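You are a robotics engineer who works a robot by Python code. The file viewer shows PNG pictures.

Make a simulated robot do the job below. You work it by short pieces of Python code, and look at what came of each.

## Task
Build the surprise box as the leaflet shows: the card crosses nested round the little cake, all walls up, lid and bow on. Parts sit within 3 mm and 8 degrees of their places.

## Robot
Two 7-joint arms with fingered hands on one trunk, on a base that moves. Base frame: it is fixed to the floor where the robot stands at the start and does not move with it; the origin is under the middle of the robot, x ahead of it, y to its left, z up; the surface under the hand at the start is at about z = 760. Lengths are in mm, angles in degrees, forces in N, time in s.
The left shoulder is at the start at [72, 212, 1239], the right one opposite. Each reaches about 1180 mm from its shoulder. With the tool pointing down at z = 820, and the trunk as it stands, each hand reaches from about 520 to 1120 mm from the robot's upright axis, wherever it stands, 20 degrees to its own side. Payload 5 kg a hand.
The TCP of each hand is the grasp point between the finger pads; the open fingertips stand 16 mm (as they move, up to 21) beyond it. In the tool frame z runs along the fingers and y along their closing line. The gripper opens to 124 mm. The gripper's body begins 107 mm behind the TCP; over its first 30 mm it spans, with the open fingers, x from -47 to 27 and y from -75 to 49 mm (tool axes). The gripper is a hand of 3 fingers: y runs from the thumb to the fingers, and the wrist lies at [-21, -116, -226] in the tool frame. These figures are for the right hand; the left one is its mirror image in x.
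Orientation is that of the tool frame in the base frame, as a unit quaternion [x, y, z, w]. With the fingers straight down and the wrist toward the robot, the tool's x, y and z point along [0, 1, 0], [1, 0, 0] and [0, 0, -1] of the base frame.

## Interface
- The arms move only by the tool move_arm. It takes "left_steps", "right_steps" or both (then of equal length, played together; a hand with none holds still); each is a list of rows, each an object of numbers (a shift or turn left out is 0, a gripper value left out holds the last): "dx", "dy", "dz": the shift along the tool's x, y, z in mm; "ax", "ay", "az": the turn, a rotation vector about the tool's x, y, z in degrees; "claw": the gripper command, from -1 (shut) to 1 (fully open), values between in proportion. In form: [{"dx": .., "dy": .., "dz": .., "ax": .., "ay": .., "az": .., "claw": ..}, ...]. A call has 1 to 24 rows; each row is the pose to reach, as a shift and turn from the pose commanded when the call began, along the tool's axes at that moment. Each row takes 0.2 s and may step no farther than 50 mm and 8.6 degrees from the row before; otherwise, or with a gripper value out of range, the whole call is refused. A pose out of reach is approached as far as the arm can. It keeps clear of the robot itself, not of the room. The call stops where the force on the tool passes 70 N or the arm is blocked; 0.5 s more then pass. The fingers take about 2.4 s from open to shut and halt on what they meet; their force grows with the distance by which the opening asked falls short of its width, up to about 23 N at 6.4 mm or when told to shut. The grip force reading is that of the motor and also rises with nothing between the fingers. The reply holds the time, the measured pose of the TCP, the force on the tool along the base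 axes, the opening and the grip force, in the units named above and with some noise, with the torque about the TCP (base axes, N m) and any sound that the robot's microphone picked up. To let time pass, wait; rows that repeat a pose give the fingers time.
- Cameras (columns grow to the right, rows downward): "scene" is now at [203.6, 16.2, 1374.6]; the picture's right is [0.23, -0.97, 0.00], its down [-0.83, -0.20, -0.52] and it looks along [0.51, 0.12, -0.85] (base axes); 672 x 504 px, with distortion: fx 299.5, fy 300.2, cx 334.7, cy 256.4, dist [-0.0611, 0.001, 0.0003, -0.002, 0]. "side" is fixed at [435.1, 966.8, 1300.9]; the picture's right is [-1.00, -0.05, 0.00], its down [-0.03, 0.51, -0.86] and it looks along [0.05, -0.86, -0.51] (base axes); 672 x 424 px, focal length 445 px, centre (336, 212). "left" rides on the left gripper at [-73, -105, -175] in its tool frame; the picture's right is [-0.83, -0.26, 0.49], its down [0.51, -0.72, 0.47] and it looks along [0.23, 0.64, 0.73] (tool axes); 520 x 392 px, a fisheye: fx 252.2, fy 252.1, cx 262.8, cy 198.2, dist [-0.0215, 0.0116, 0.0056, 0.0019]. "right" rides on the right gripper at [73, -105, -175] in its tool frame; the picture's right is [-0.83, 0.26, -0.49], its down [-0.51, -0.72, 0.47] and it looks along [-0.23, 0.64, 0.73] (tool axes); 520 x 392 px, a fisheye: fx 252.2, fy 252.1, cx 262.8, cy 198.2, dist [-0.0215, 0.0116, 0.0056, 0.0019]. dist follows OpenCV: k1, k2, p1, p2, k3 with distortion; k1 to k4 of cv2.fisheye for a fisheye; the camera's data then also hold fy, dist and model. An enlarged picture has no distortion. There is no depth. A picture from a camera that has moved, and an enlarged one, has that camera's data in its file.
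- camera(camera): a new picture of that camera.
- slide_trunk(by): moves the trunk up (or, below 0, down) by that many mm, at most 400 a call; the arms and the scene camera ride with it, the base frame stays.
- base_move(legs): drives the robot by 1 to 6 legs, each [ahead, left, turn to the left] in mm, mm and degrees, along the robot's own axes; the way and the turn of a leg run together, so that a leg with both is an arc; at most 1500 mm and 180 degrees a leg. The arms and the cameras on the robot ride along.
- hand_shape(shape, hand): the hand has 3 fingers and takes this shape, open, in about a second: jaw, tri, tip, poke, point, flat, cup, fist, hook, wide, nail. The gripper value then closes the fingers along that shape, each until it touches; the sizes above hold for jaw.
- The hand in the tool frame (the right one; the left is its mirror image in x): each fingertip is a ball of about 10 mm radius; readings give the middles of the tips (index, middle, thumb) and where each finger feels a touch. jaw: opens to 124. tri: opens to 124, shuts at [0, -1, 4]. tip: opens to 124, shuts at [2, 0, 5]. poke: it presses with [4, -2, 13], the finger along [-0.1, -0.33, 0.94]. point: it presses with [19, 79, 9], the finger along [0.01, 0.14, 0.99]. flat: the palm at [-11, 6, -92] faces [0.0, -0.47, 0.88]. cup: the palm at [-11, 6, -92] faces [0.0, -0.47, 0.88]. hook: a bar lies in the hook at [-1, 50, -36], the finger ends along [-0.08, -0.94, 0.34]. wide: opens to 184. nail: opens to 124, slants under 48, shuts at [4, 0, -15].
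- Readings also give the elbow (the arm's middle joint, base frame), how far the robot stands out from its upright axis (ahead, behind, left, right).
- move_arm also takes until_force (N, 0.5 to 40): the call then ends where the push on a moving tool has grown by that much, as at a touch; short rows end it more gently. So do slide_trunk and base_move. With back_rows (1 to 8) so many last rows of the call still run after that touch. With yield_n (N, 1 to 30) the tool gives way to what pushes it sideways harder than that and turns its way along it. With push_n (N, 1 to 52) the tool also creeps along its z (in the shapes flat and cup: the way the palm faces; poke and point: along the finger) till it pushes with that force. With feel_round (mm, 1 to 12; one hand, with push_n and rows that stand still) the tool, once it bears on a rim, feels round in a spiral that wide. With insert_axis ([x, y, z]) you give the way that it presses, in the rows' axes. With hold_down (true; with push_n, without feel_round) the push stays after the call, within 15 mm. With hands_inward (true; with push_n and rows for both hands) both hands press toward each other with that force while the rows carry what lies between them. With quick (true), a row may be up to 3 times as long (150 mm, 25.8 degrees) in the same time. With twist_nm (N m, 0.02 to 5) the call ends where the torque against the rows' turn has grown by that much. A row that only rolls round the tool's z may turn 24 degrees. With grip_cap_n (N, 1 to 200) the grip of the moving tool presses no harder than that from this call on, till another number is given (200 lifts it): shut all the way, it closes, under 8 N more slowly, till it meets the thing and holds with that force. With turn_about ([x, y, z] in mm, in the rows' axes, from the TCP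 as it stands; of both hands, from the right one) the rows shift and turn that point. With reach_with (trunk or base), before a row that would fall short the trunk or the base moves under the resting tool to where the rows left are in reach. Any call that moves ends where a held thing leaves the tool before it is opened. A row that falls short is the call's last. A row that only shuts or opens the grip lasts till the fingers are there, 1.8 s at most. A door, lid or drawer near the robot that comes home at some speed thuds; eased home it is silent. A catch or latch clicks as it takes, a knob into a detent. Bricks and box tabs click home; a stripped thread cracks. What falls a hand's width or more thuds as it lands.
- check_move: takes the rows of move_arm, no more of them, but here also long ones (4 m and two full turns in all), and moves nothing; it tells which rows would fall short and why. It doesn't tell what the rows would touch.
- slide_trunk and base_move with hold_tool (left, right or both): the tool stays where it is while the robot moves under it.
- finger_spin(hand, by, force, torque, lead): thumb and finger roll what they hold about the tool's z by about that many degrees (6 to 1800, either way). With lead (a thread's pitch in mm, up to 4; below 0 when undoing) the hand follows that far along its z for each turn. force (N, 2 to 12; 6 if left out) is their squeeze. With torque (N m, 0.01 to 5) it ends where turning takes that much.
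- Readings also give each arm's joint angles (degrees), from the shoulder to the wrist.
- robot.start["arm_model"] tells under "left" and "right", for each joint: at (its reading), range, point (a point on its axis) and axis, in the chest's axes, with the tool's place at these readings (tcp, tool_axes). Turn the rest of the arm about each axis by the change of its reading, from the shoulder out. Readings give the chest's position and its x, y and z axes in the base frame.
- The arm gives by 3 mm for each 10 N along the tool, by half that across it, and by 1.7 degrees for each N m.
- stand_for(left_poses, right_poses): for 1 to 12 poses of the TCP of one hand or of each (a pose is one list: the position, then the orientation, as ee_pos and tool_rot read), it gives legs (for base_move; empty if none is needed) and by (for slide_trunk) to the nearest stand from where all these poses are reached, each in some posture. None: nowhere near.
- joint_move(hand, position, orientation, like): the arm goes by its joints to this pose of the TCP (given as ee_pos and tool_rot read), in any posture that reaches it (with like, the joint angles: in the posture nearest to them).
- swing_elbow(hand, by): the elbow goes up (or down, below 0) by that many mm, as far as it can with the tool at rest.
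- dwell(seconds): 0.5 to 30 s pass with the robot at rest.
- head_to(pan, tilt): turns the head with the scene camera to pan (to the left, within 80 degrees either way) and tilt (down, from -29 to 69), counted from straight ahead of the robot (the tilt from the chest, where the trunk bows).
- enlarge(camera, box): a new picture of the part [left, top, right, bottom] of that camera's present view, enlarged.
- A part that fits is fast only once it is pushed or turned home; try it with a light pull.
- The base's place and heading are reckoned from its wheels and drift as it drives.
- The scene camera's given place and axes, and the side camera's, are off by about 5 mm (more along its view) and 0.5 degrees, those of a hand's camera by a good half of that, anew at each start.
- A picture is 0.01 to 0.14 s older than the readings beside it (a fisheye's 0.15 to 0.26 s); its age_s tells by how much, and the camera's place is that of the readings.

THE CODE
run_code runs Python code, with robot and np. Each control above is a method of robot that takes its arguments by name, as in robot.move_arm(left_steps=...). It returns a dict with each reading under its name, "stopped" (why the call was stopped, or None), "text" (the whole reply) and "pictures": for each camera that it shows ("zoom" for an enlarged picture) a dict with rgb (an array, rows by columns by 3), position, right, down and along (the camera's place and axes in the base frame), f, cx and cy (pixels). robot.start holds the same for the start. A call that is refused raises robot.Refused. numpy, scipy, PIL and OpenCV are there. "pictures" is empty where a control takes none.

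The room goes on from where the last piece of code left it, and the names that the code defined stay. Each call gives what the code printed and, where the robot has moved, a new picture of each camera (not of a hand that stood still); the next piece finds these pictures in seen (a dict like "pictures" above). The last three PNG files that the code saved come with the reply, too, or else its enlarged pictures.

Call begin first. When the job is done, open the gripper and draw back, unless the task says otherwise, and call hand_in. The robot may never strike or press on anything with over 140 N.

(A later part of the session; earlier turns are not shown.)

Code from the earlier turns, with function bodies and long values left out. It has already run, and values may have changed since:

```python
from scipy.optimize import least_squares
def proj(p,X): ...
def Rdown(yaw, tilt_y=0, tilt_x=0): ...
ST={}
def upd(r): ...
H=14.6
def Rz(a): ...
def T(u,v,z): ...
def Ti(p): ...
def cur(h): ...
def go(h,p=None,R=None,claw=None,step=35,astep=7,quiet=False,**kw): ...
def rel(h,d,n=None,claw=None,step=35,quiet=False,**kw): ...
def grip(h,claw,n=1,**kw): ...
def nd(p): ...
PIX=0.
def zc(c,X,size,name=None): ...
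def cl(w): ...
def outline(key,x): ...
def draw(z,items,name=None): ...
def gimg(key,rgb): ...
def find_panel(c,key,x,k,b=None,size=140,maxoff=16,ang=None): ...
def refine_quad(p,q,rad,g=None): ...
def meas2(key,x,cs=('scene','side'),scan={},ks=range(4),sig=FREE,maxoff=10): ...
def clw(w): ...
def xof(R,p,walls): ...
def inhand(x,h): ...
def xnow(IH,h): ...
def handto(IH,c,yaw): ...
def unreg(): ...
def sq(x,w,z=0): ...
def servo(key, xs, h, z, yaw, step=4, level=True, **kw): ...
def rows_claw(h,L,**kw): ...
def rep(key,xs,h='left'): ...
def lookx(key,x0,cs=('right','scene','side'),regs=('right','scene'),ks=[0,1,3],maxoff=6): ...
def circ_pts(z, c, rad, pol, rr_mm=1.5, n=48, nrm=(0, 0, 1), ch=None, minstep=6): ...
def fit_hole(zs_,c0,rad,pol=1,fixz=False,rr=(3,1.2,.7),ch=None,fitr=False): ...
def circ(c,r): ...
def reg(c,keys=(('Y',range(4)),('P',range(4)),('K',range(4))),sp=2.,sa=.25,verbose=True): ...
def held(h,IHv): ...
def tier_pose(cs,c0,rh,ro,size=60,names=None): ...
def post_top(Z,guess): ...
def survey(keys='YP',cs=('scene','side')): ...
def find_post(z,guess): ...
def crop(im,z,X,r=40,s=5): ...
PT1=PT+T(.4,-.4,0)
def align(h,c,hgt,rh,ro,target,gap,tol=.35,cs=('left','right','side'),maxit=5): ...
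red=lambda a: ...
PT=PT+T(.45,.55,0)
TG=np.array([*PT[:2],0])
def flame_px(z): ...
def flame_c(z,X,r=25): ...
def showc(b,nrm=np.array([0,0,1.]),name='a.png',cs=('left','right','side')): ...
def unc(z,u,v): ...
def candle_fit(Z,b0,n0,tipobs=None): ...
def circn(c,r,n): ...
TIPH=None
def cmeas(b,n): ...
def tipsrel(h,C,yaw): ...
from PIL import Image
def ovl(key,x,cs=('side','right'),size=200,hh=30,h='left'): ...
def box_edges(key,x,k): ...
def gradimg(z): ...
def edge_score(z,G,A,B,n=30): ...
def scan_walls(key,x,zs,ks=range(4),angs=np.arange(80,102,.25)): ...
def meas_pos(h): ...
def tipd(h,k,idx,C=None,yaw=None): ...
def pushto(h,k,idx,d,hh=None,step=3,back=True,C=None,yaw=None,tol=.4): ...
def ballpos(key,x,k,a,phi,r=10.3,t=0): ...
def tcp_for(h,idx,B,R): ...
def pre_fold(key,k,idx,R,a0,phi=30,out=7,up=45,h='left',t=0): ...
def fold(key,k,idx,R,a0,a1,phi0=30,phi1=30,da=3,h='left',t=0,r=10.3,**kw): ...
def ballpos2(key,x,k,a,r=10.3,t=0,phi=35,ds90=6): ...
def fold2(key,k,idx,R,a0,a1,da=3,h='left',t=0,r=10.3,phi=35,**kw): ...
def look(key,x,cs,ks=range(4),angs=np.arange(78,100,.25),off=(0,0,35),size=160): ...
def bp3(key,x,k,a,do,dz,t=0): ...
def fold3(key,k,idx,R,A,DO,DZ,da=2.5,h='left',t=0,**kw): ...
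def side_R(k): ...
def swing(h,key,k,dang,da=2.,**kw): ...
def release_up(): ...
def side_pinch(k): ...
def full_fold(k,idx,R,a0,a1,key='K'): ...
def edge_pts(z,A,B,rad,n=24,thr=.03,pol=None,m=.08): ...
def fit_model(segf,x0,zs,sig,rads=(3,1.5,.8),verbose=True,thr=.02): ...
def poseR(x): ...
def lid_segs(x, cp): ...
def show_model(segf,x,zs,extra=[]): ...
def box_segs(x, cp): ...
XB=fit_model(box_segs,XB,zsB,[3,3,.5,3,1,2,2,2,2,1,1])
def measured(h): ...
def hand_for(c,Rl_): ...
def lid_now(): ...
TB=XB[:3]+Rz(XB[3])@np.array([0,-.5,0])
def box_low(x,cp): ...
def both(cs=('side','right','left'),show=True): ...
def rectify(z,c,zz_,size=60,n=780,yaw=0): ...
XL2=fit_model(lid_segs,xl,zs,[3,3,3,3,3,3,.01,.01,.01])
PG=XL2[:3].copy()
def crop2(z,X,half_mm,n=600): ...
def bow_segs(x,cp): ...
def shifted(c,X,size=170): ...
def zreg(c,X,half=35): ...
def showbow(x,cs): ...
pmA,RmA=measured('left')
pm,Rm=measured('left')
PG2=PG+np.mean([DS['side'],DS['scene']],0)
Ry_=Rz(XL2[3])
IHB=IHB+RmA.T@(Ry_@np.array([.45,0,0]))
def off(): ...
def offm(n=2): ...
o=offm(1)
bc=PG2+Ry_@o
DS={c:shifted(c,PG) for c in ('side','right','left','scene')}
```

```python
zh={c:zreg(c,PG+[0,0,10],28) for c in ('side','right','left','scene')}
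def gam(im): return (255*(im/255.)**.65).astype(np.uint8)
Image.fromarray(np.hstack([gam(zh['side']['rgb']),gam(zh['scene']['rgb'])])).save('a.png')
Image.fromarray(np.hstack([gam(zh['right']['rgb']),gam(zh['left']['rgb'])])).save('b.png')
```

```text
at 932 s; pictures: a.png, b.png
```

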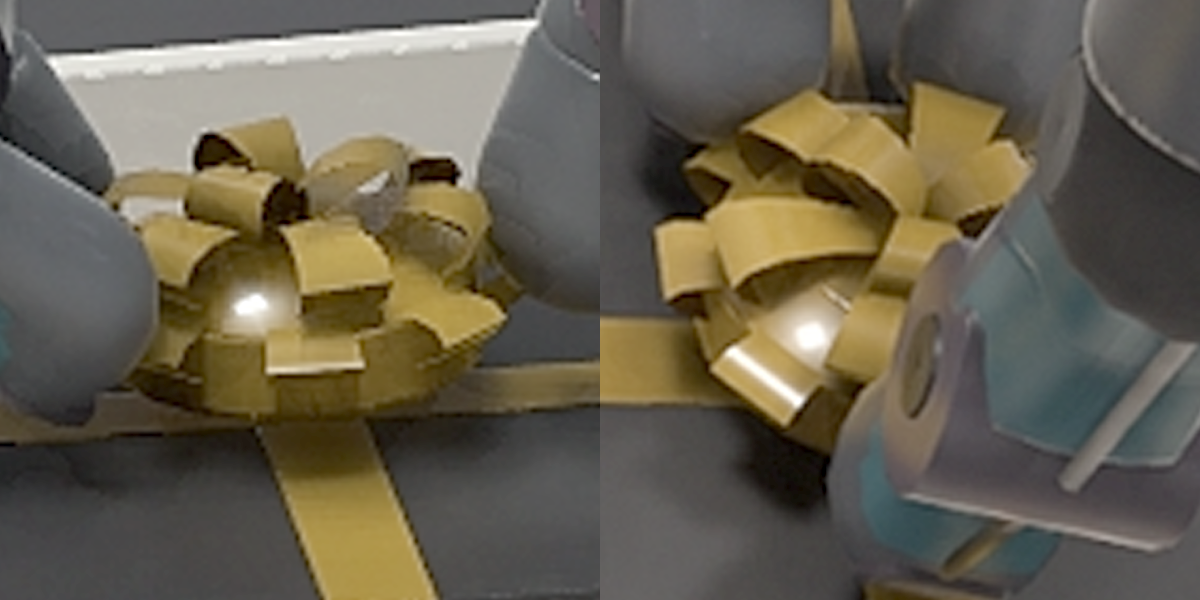

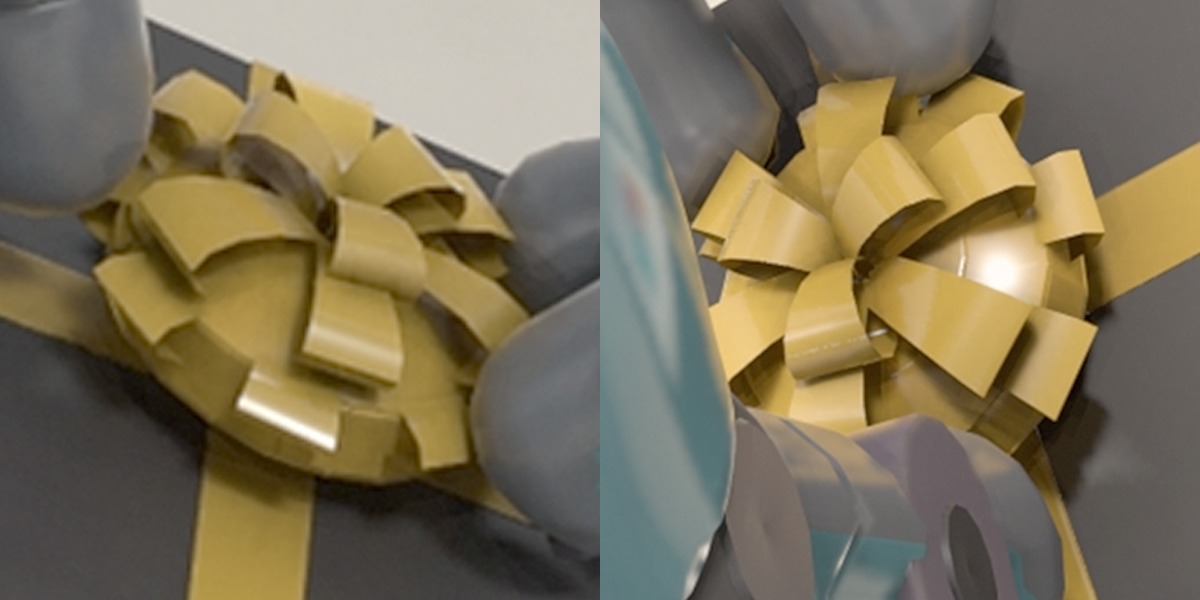

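```python
KP=[('side',90,-1,267,375),('side',90,1,363,370),('side',135,-1,445,349),('side',135,1,507,317),('side',45,1,179,367),
('scene',90,-1,55,229),('scene',90,1,64,303),('scene',135,-1,110,371),('scene',135,1,185,427),
('right',270,-1,236,406),('right',270,1,335,451),('right',225,-1,94,271),('right',225,1,152,346),('right',315,-1,422,469),
('left',270,1,479,150),('left',270,-1,504,234),('left',225,1,497,326),('left',225,-1,456,420)]
def kp_fit(KP,zh):
    def res(x):
        R_=Ry_@poseR(x); return np.concatenate([(proj(zh[c],PG+Ry_@x[:3]+R_@Rz(a)@np.array([x[6],s*x[7],0]))[0]-PIX-(u,v))/10.7 for c,a,s,u,v in KP])
    s=least_squares(res,[0,0,12,0,0,0,21.8,4.3],loss='soft_l1',f_scale=.2); return s.x,res(s.x).reshape(-1,2)
xk,rs=kp_fit(KP,zh); print(xk); print(np.round(np.linalg.norm(rs,axis=1),2))
print('base', xk[:3]-poseR(xk)[:,2]*6.5)
```

```text
[ 0.7   0.43 11.76 -3.1   1.53  0.01 21.95  4.45]
[0.01 0.18 0.06 0.2  0.13 0.12 0.09 0.07 0.14 0.18 0.15 0.13 0.16 0.05 0.21 0.11 0.12 0.21]
base [0.53 0.44 5.27]
at 932 s; pictures: none, as the robot has not moved
```

```python
r=rel('left',Ry_@np.array([-.5,-.5,-7]),n=10,until_force=4.); o=offm(1); print(o, ST['left_mean force'], ST.get('left_touch'))
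print(r['text'][-300:])
DS={c:shifted(c,PG) for c in ('side','right','left','scene')}
zh={c:zreg(c,PG+[0,0,10],28) for c in ('side','right','left','scene')}
Image.fromarray(np.hstack([gam(zh['side']['rgb']),gam(zh['scene']['rgb'])])).save('a.png')
Image.fromarray(np.hstack([gam(zh['right']['rgb']),gam(zh['left']['rgb'])])).save('b.png')
```

```text
left t 934.7 uvz [ 460.33 -313.15  860.  ] F [0.15 0.58 2.  ] gap 27.9 grip 4.1 stop None
   | left_touch: [[-9.5, 16.2, 8.2], [7.8, 18.1, 6.4], [1.1, -19.5, 6.4]]
   | heard: snap
[-0.82 -0.61  0.5 ] [-0.21, 0.37, 2.21] [[-9.0, 16.8, 8.6], [7.4, 18.5, 7.7], [1.0, -19.4, 6.3]]
 travel left (down, up): [-433.0, 131.0]
robot x, y, heading: [-146.1, -133.4, 14.6]
stands out: [743.0, 260.0, 312.0, 734.0]
chest position: [-94.5, -120.4, 1247.8]
chest axes: [[0.8607, 0.2228, -0.4578], [-0.2507, 0.9681, -0.0001], [0.4431, 0.1148, 0.8891]]
head pan, tilt: [-0.1, 50.0]
heard: snap
{'side': (136, 0.11)}
side cam shift [ 1.14  0.33 -0.  ] -0.03891641573760651
{'right': (99, 0.08)}
right cam shift [ 1.08  0.77 -0.  ] -0.17059429177318286
{'left': (105, 0.15)}
left cam shift [ 0.87  0.   -0.  ] -0.08238498014374329
{'scene': (114, 0.12)}
scene cam shift [0.96 0.23 0.  ] -0.04101603537287879
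at 935 s; pictures: scene, left, side, a.png, b.png
```

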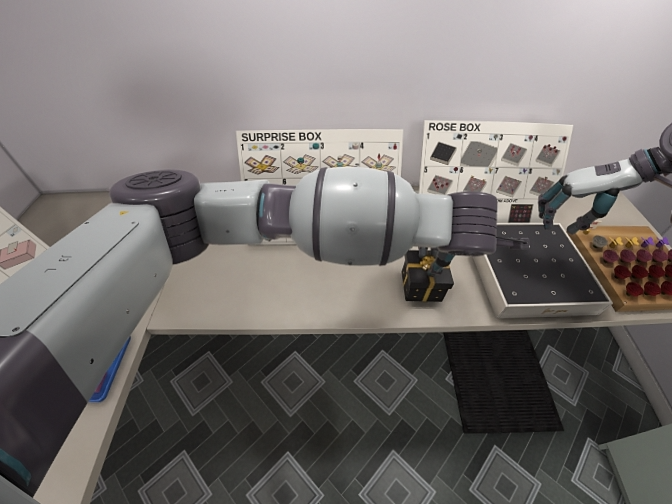

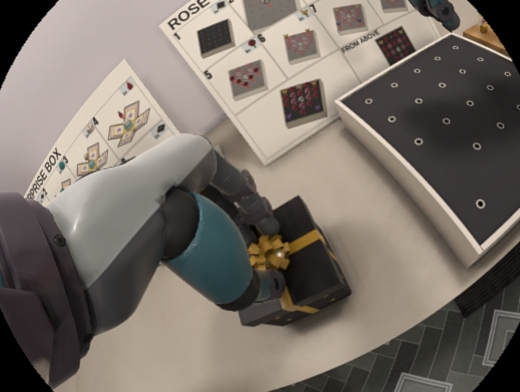

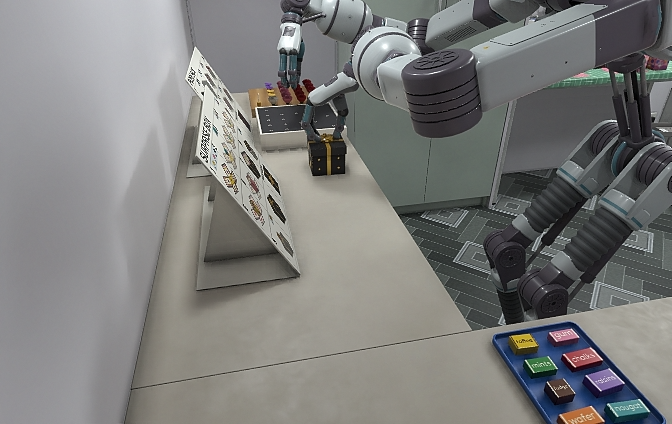

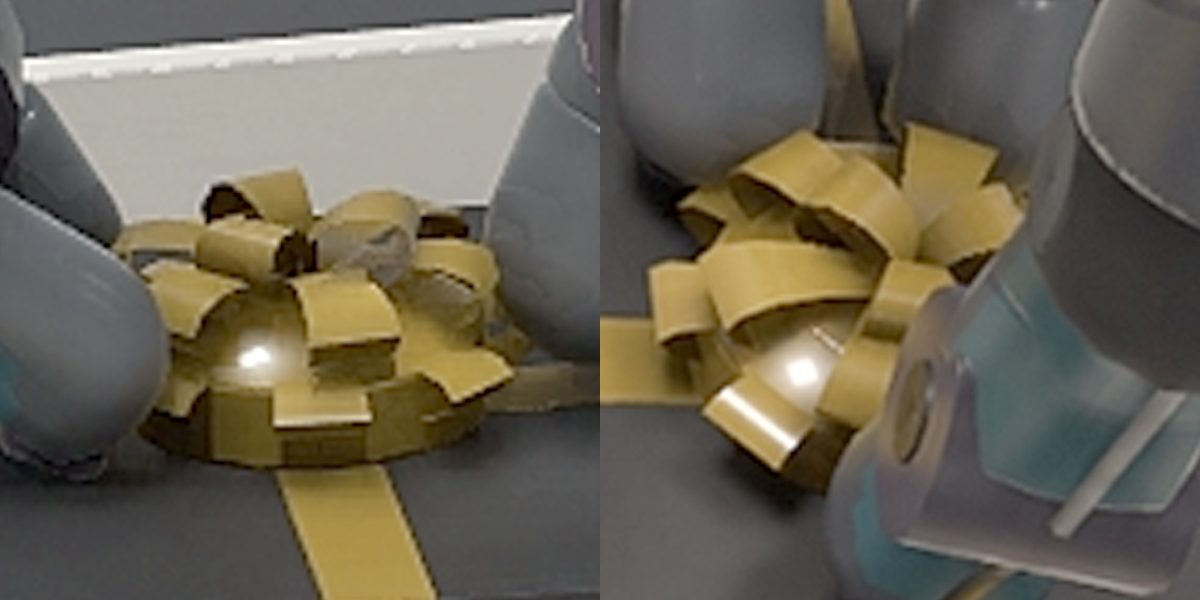

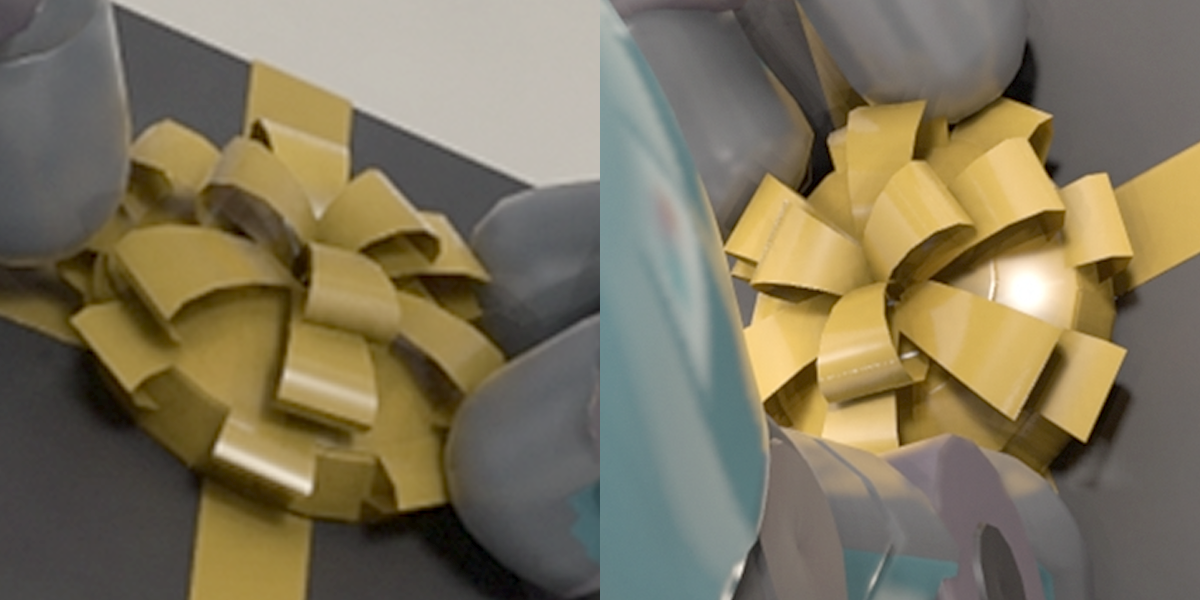

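```python
print([k for k in ST if 'heard' in k or 'sound' in k])
print(TIPH, PT, PT1, TG)
grip('left',cl(62),4)
rel('left',[0,0,20],step=7,quiet=True); rel('left',[0,0,50],quiet=True)
go('left',T(480,-130,930),Rdown(H-20),quiet=True)
z=zc('scene',PG,130,'a.png'); z=zc('side',PG,130,'b.png'); z=zc('right',PG-[0,0,20],170,'c.png')
import os; print(sorted(os.listdir('.'))[:40], len(os.listdir('.')))
```

```text
['heard']
None [ 520.23 -186.62  809.18] [ 519.94 -187.27  809.18] [ 520.23 -186.62    0.  ]
left t 937.3 uvz [ 461.65 -312.46  859.7 ] F [0.1 0.8 1.7] gap 61.8 grip 0.0 stop None
   | left_mean force: [0.16, 0.06, 0.63]
['.link', '.mark', '.new', '.shown', 'a.png', 'b.png', 'c.png', 'now.json', 'pics', 'printed.txt'] 10
at 941 s; pictures: scene, left, side, a.png, b.png, c.png
```

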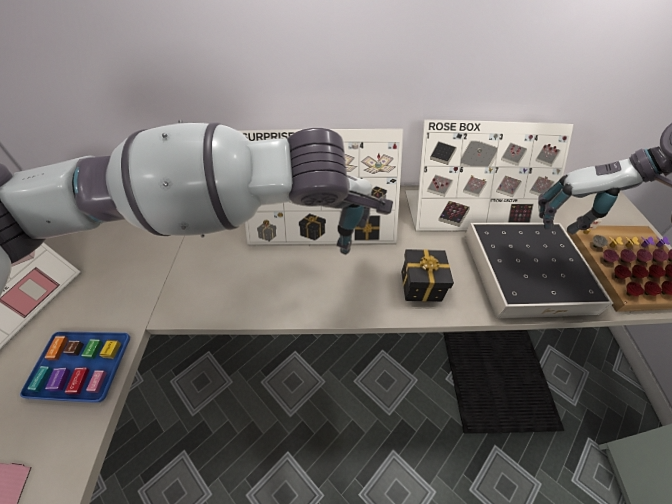

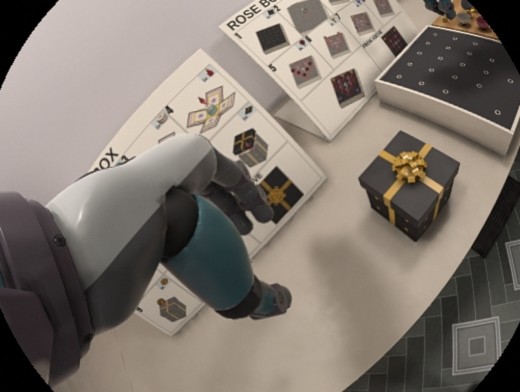

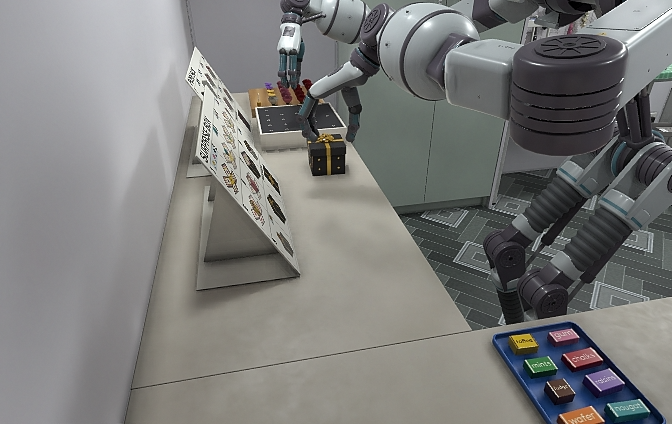

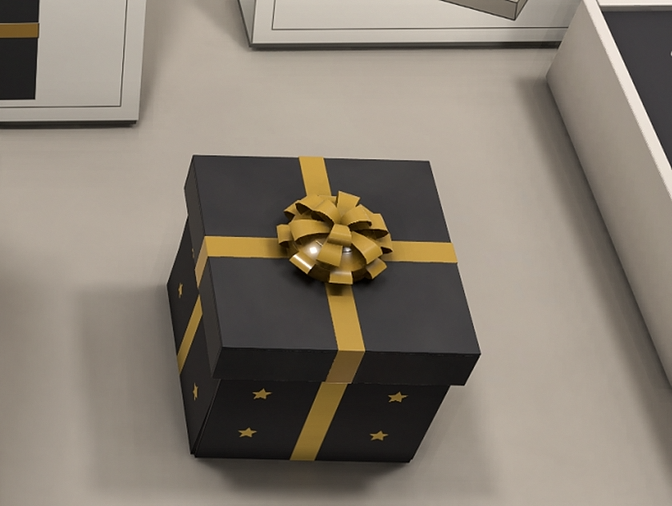

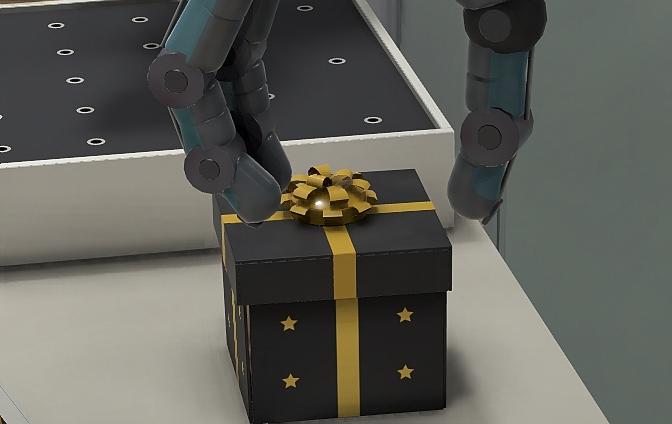

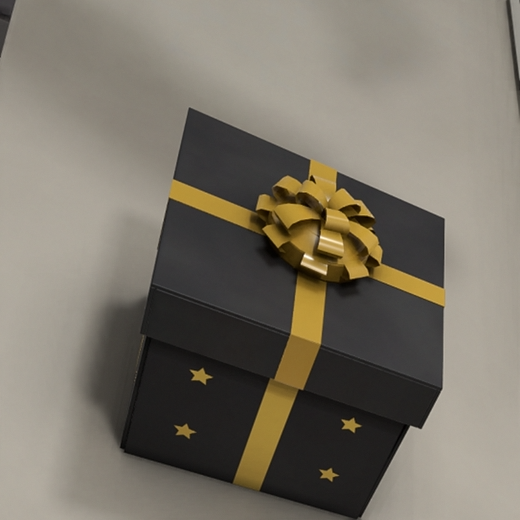

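```python
go('left',T(400,120,960),Rdown(H),claw=1,quiet=True)
zs={c:zc(c,np.array([TB[0],TB[1],815]),170) for c in ('scene','side','right')}
def box_low2(x,cp):
    S_=box_segs(x,cp)
    if cp is not None: S_={k:v for k,v in S_.items() if k[0]!='t'}
    return S_
xb=fit_model(box_low2,XB,zs,[3,3,.01,3,.01,1,1,1,1,.01,.01]); x3=fit_model(lid_segs,np.r_[PG+[1,.3,0],XL2[3:]],zs,[3,3,3,3,3,3,.01,.01,.01])
print('box',Ti(xb[:3]),xb[3:9],'lid',Ti(x3[:3]),x3[3:6],' lid-box',(x3[:3]-xb[:3])@Rz(xb[3]))
PG=x3[:3].copy(); XL2=x3.copy(); Ry_=Rz(x3[3])
DS={c:shifted(c,PG) for c in ('side','right','scene')}
zh={c:zreg(c,PG+[0,0,8],30) for c in ('side','right','scene')}
ims=[]
for c,z in zh.items():
    z=dict(z); z['rgb']=gam(z['rgb'])
    ims.append(draw(z,[(circ(PG,17.3),(0,255,0))]+[(np.array([PG+Ry_@Rz(a)@np.array([21.95,s*4.45,6.5]) for s in (-1,1)]),(255,0,0)) for a in range(0,360,45)]))
Image.fromarray(np.hstack(ims)).save('a.png')
z=zc('scene',PG-[0,0,30],200,'b.png'); z=zc('side',PG-[0,0,30],200,'c.png')
```

```text
{'scene': (105, 0.06), 'side': (102, 0.11), 'right': (55, 0.06)}
{'scene': (173, 0.11), 'side': (162, 0.12), 'right': (138, 0.13)}
box [ 460.86 -311.59  758.84] [12.87 45.7  47.5  43.25 44.94 49.81] lid [ 462.12 -311.97  841.61] [12.58  0.04 -0.07]  lid-box [ 1.28 -0.34 82.76]
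{'side': (160, 0.11)}
side cam shift [-0.07 -0.1  -0.  ] -0.04006700840152355
{'right': (138, 0.11)}
right cam shift [ 0.42 -0.06  0.  ] -0.12902394660354766
{'scene': (172, 0.1)}
scene cam shift [-0.14  0.   -0.  ] -0.100999141018562
at 961 s; pictures: scene, left, side, a.png, b.png, c.png
```

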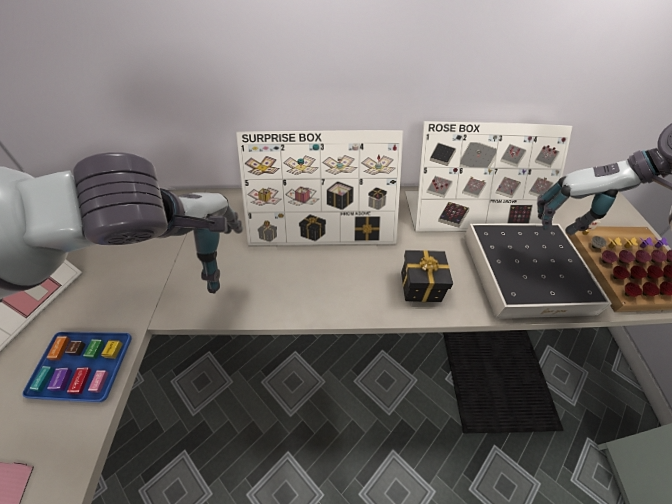

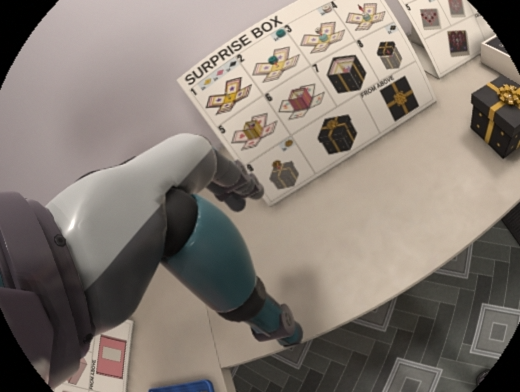

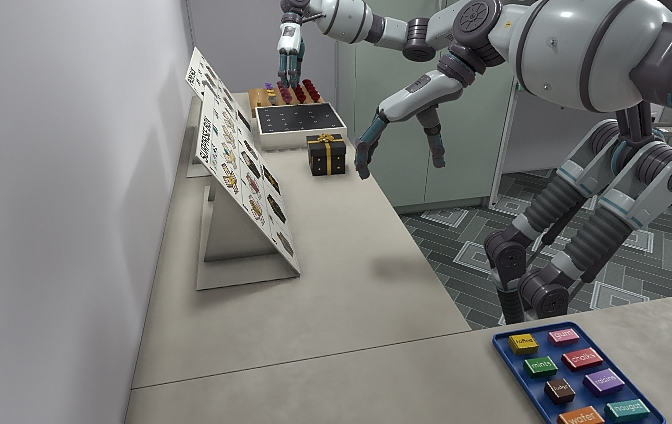

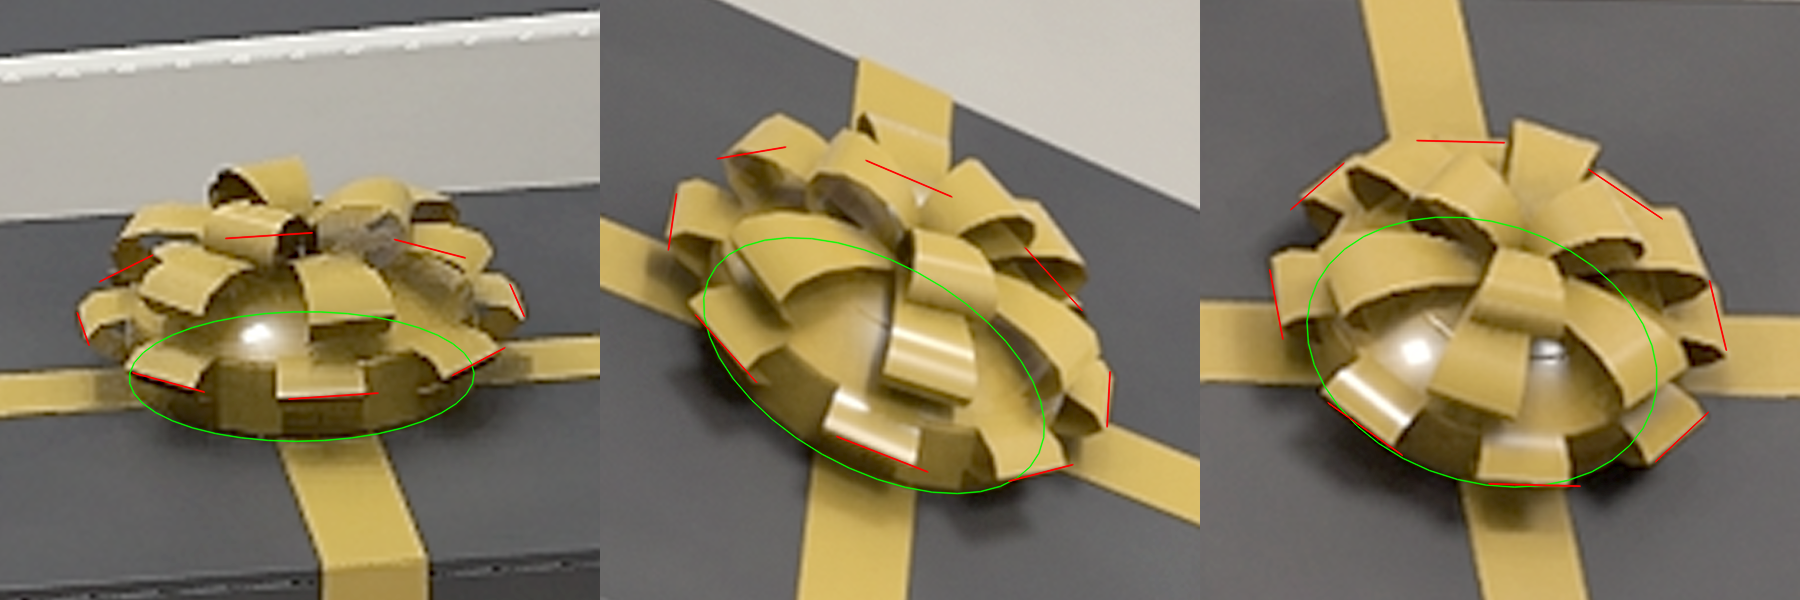

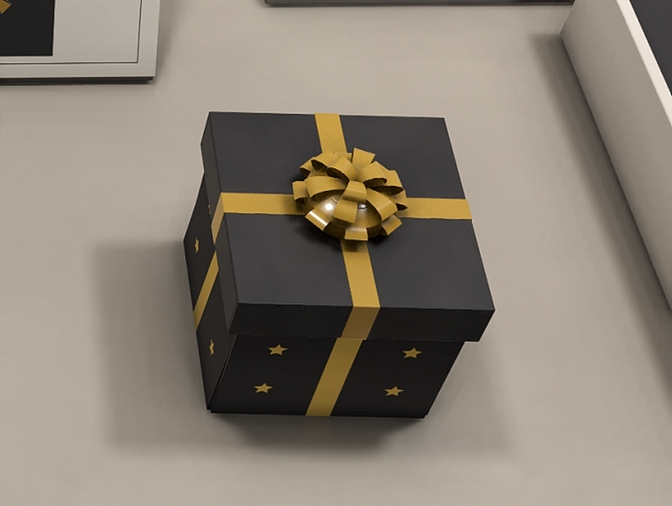

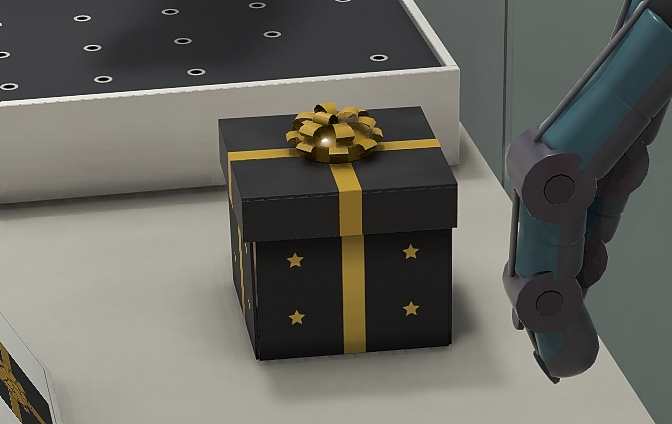

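```python
go('right',T(420,-600,985),cur('right')[1],claw=1)
upd(robot.dwell(seconds=3))
zs={c:zc(c,np.array([TB[0],TB[1],815]),170) for c in ('scene','side')}
xb=fit_model(box_low2,XB,zs,[3,3,.01,3,.01,.01,.01,.01,.01,.01,.01]); x4=fit_model(lid_segs,x3,zs,[3,3,3,3,3,3,.01,.01,.01])
print('lid-box',(x4[:3]-xb[:3])@Rz(xb[3]),x4[3:6]-[xb[3],0,0], ST['left_finger_gap'],ST['right_finger_gap'])
z=zc('scene',PG-[0,0,30],200,'a.png')
```

```text
right t 965.1 uvz [ 420.07 -598.62  984.1 ] F [0.78 0.62 0.  ] gap 121.6 grip 0.1 stop None
   | right_mean force: [-0.37, -0.3, 0.05]
{'scene': (105, 0.07), 'side': (106, 0.12)}
{'scene': (172, 0.09), 'side': (161, 0.12)}
lid-box [ 1.18 -0.44 82.66] [-0.31  0.03  0.23] 117.7 117.7
at 973 s; pictures: scene, right, side, a.png
```

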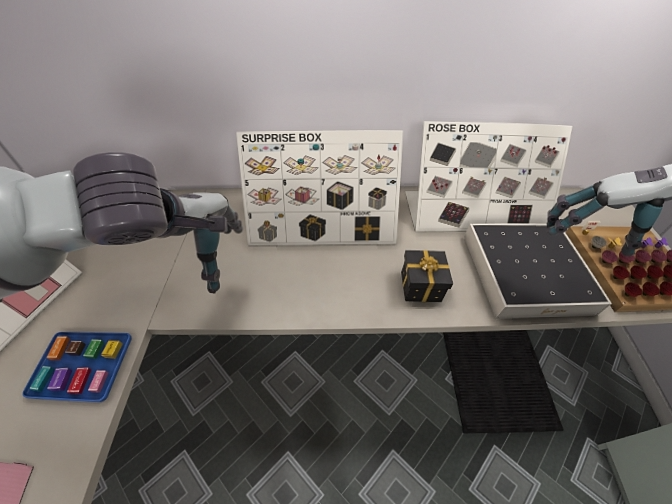

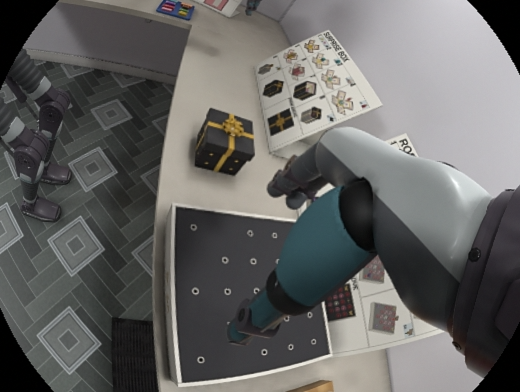

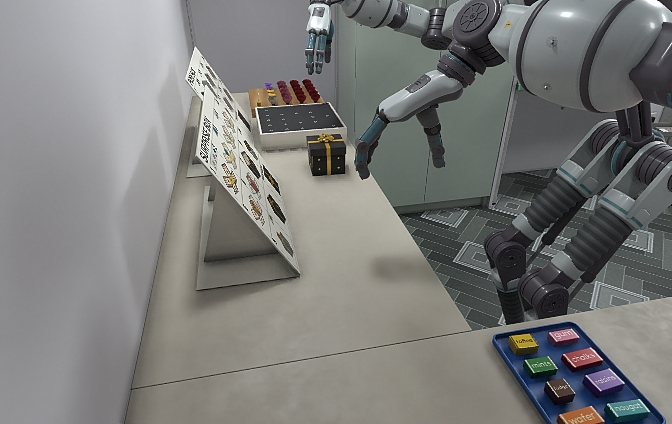

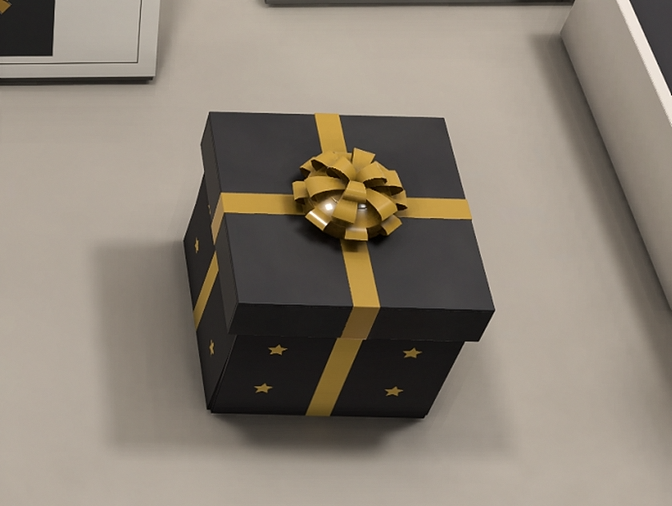

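Request:
hand_in()

```text
Handed in.
```

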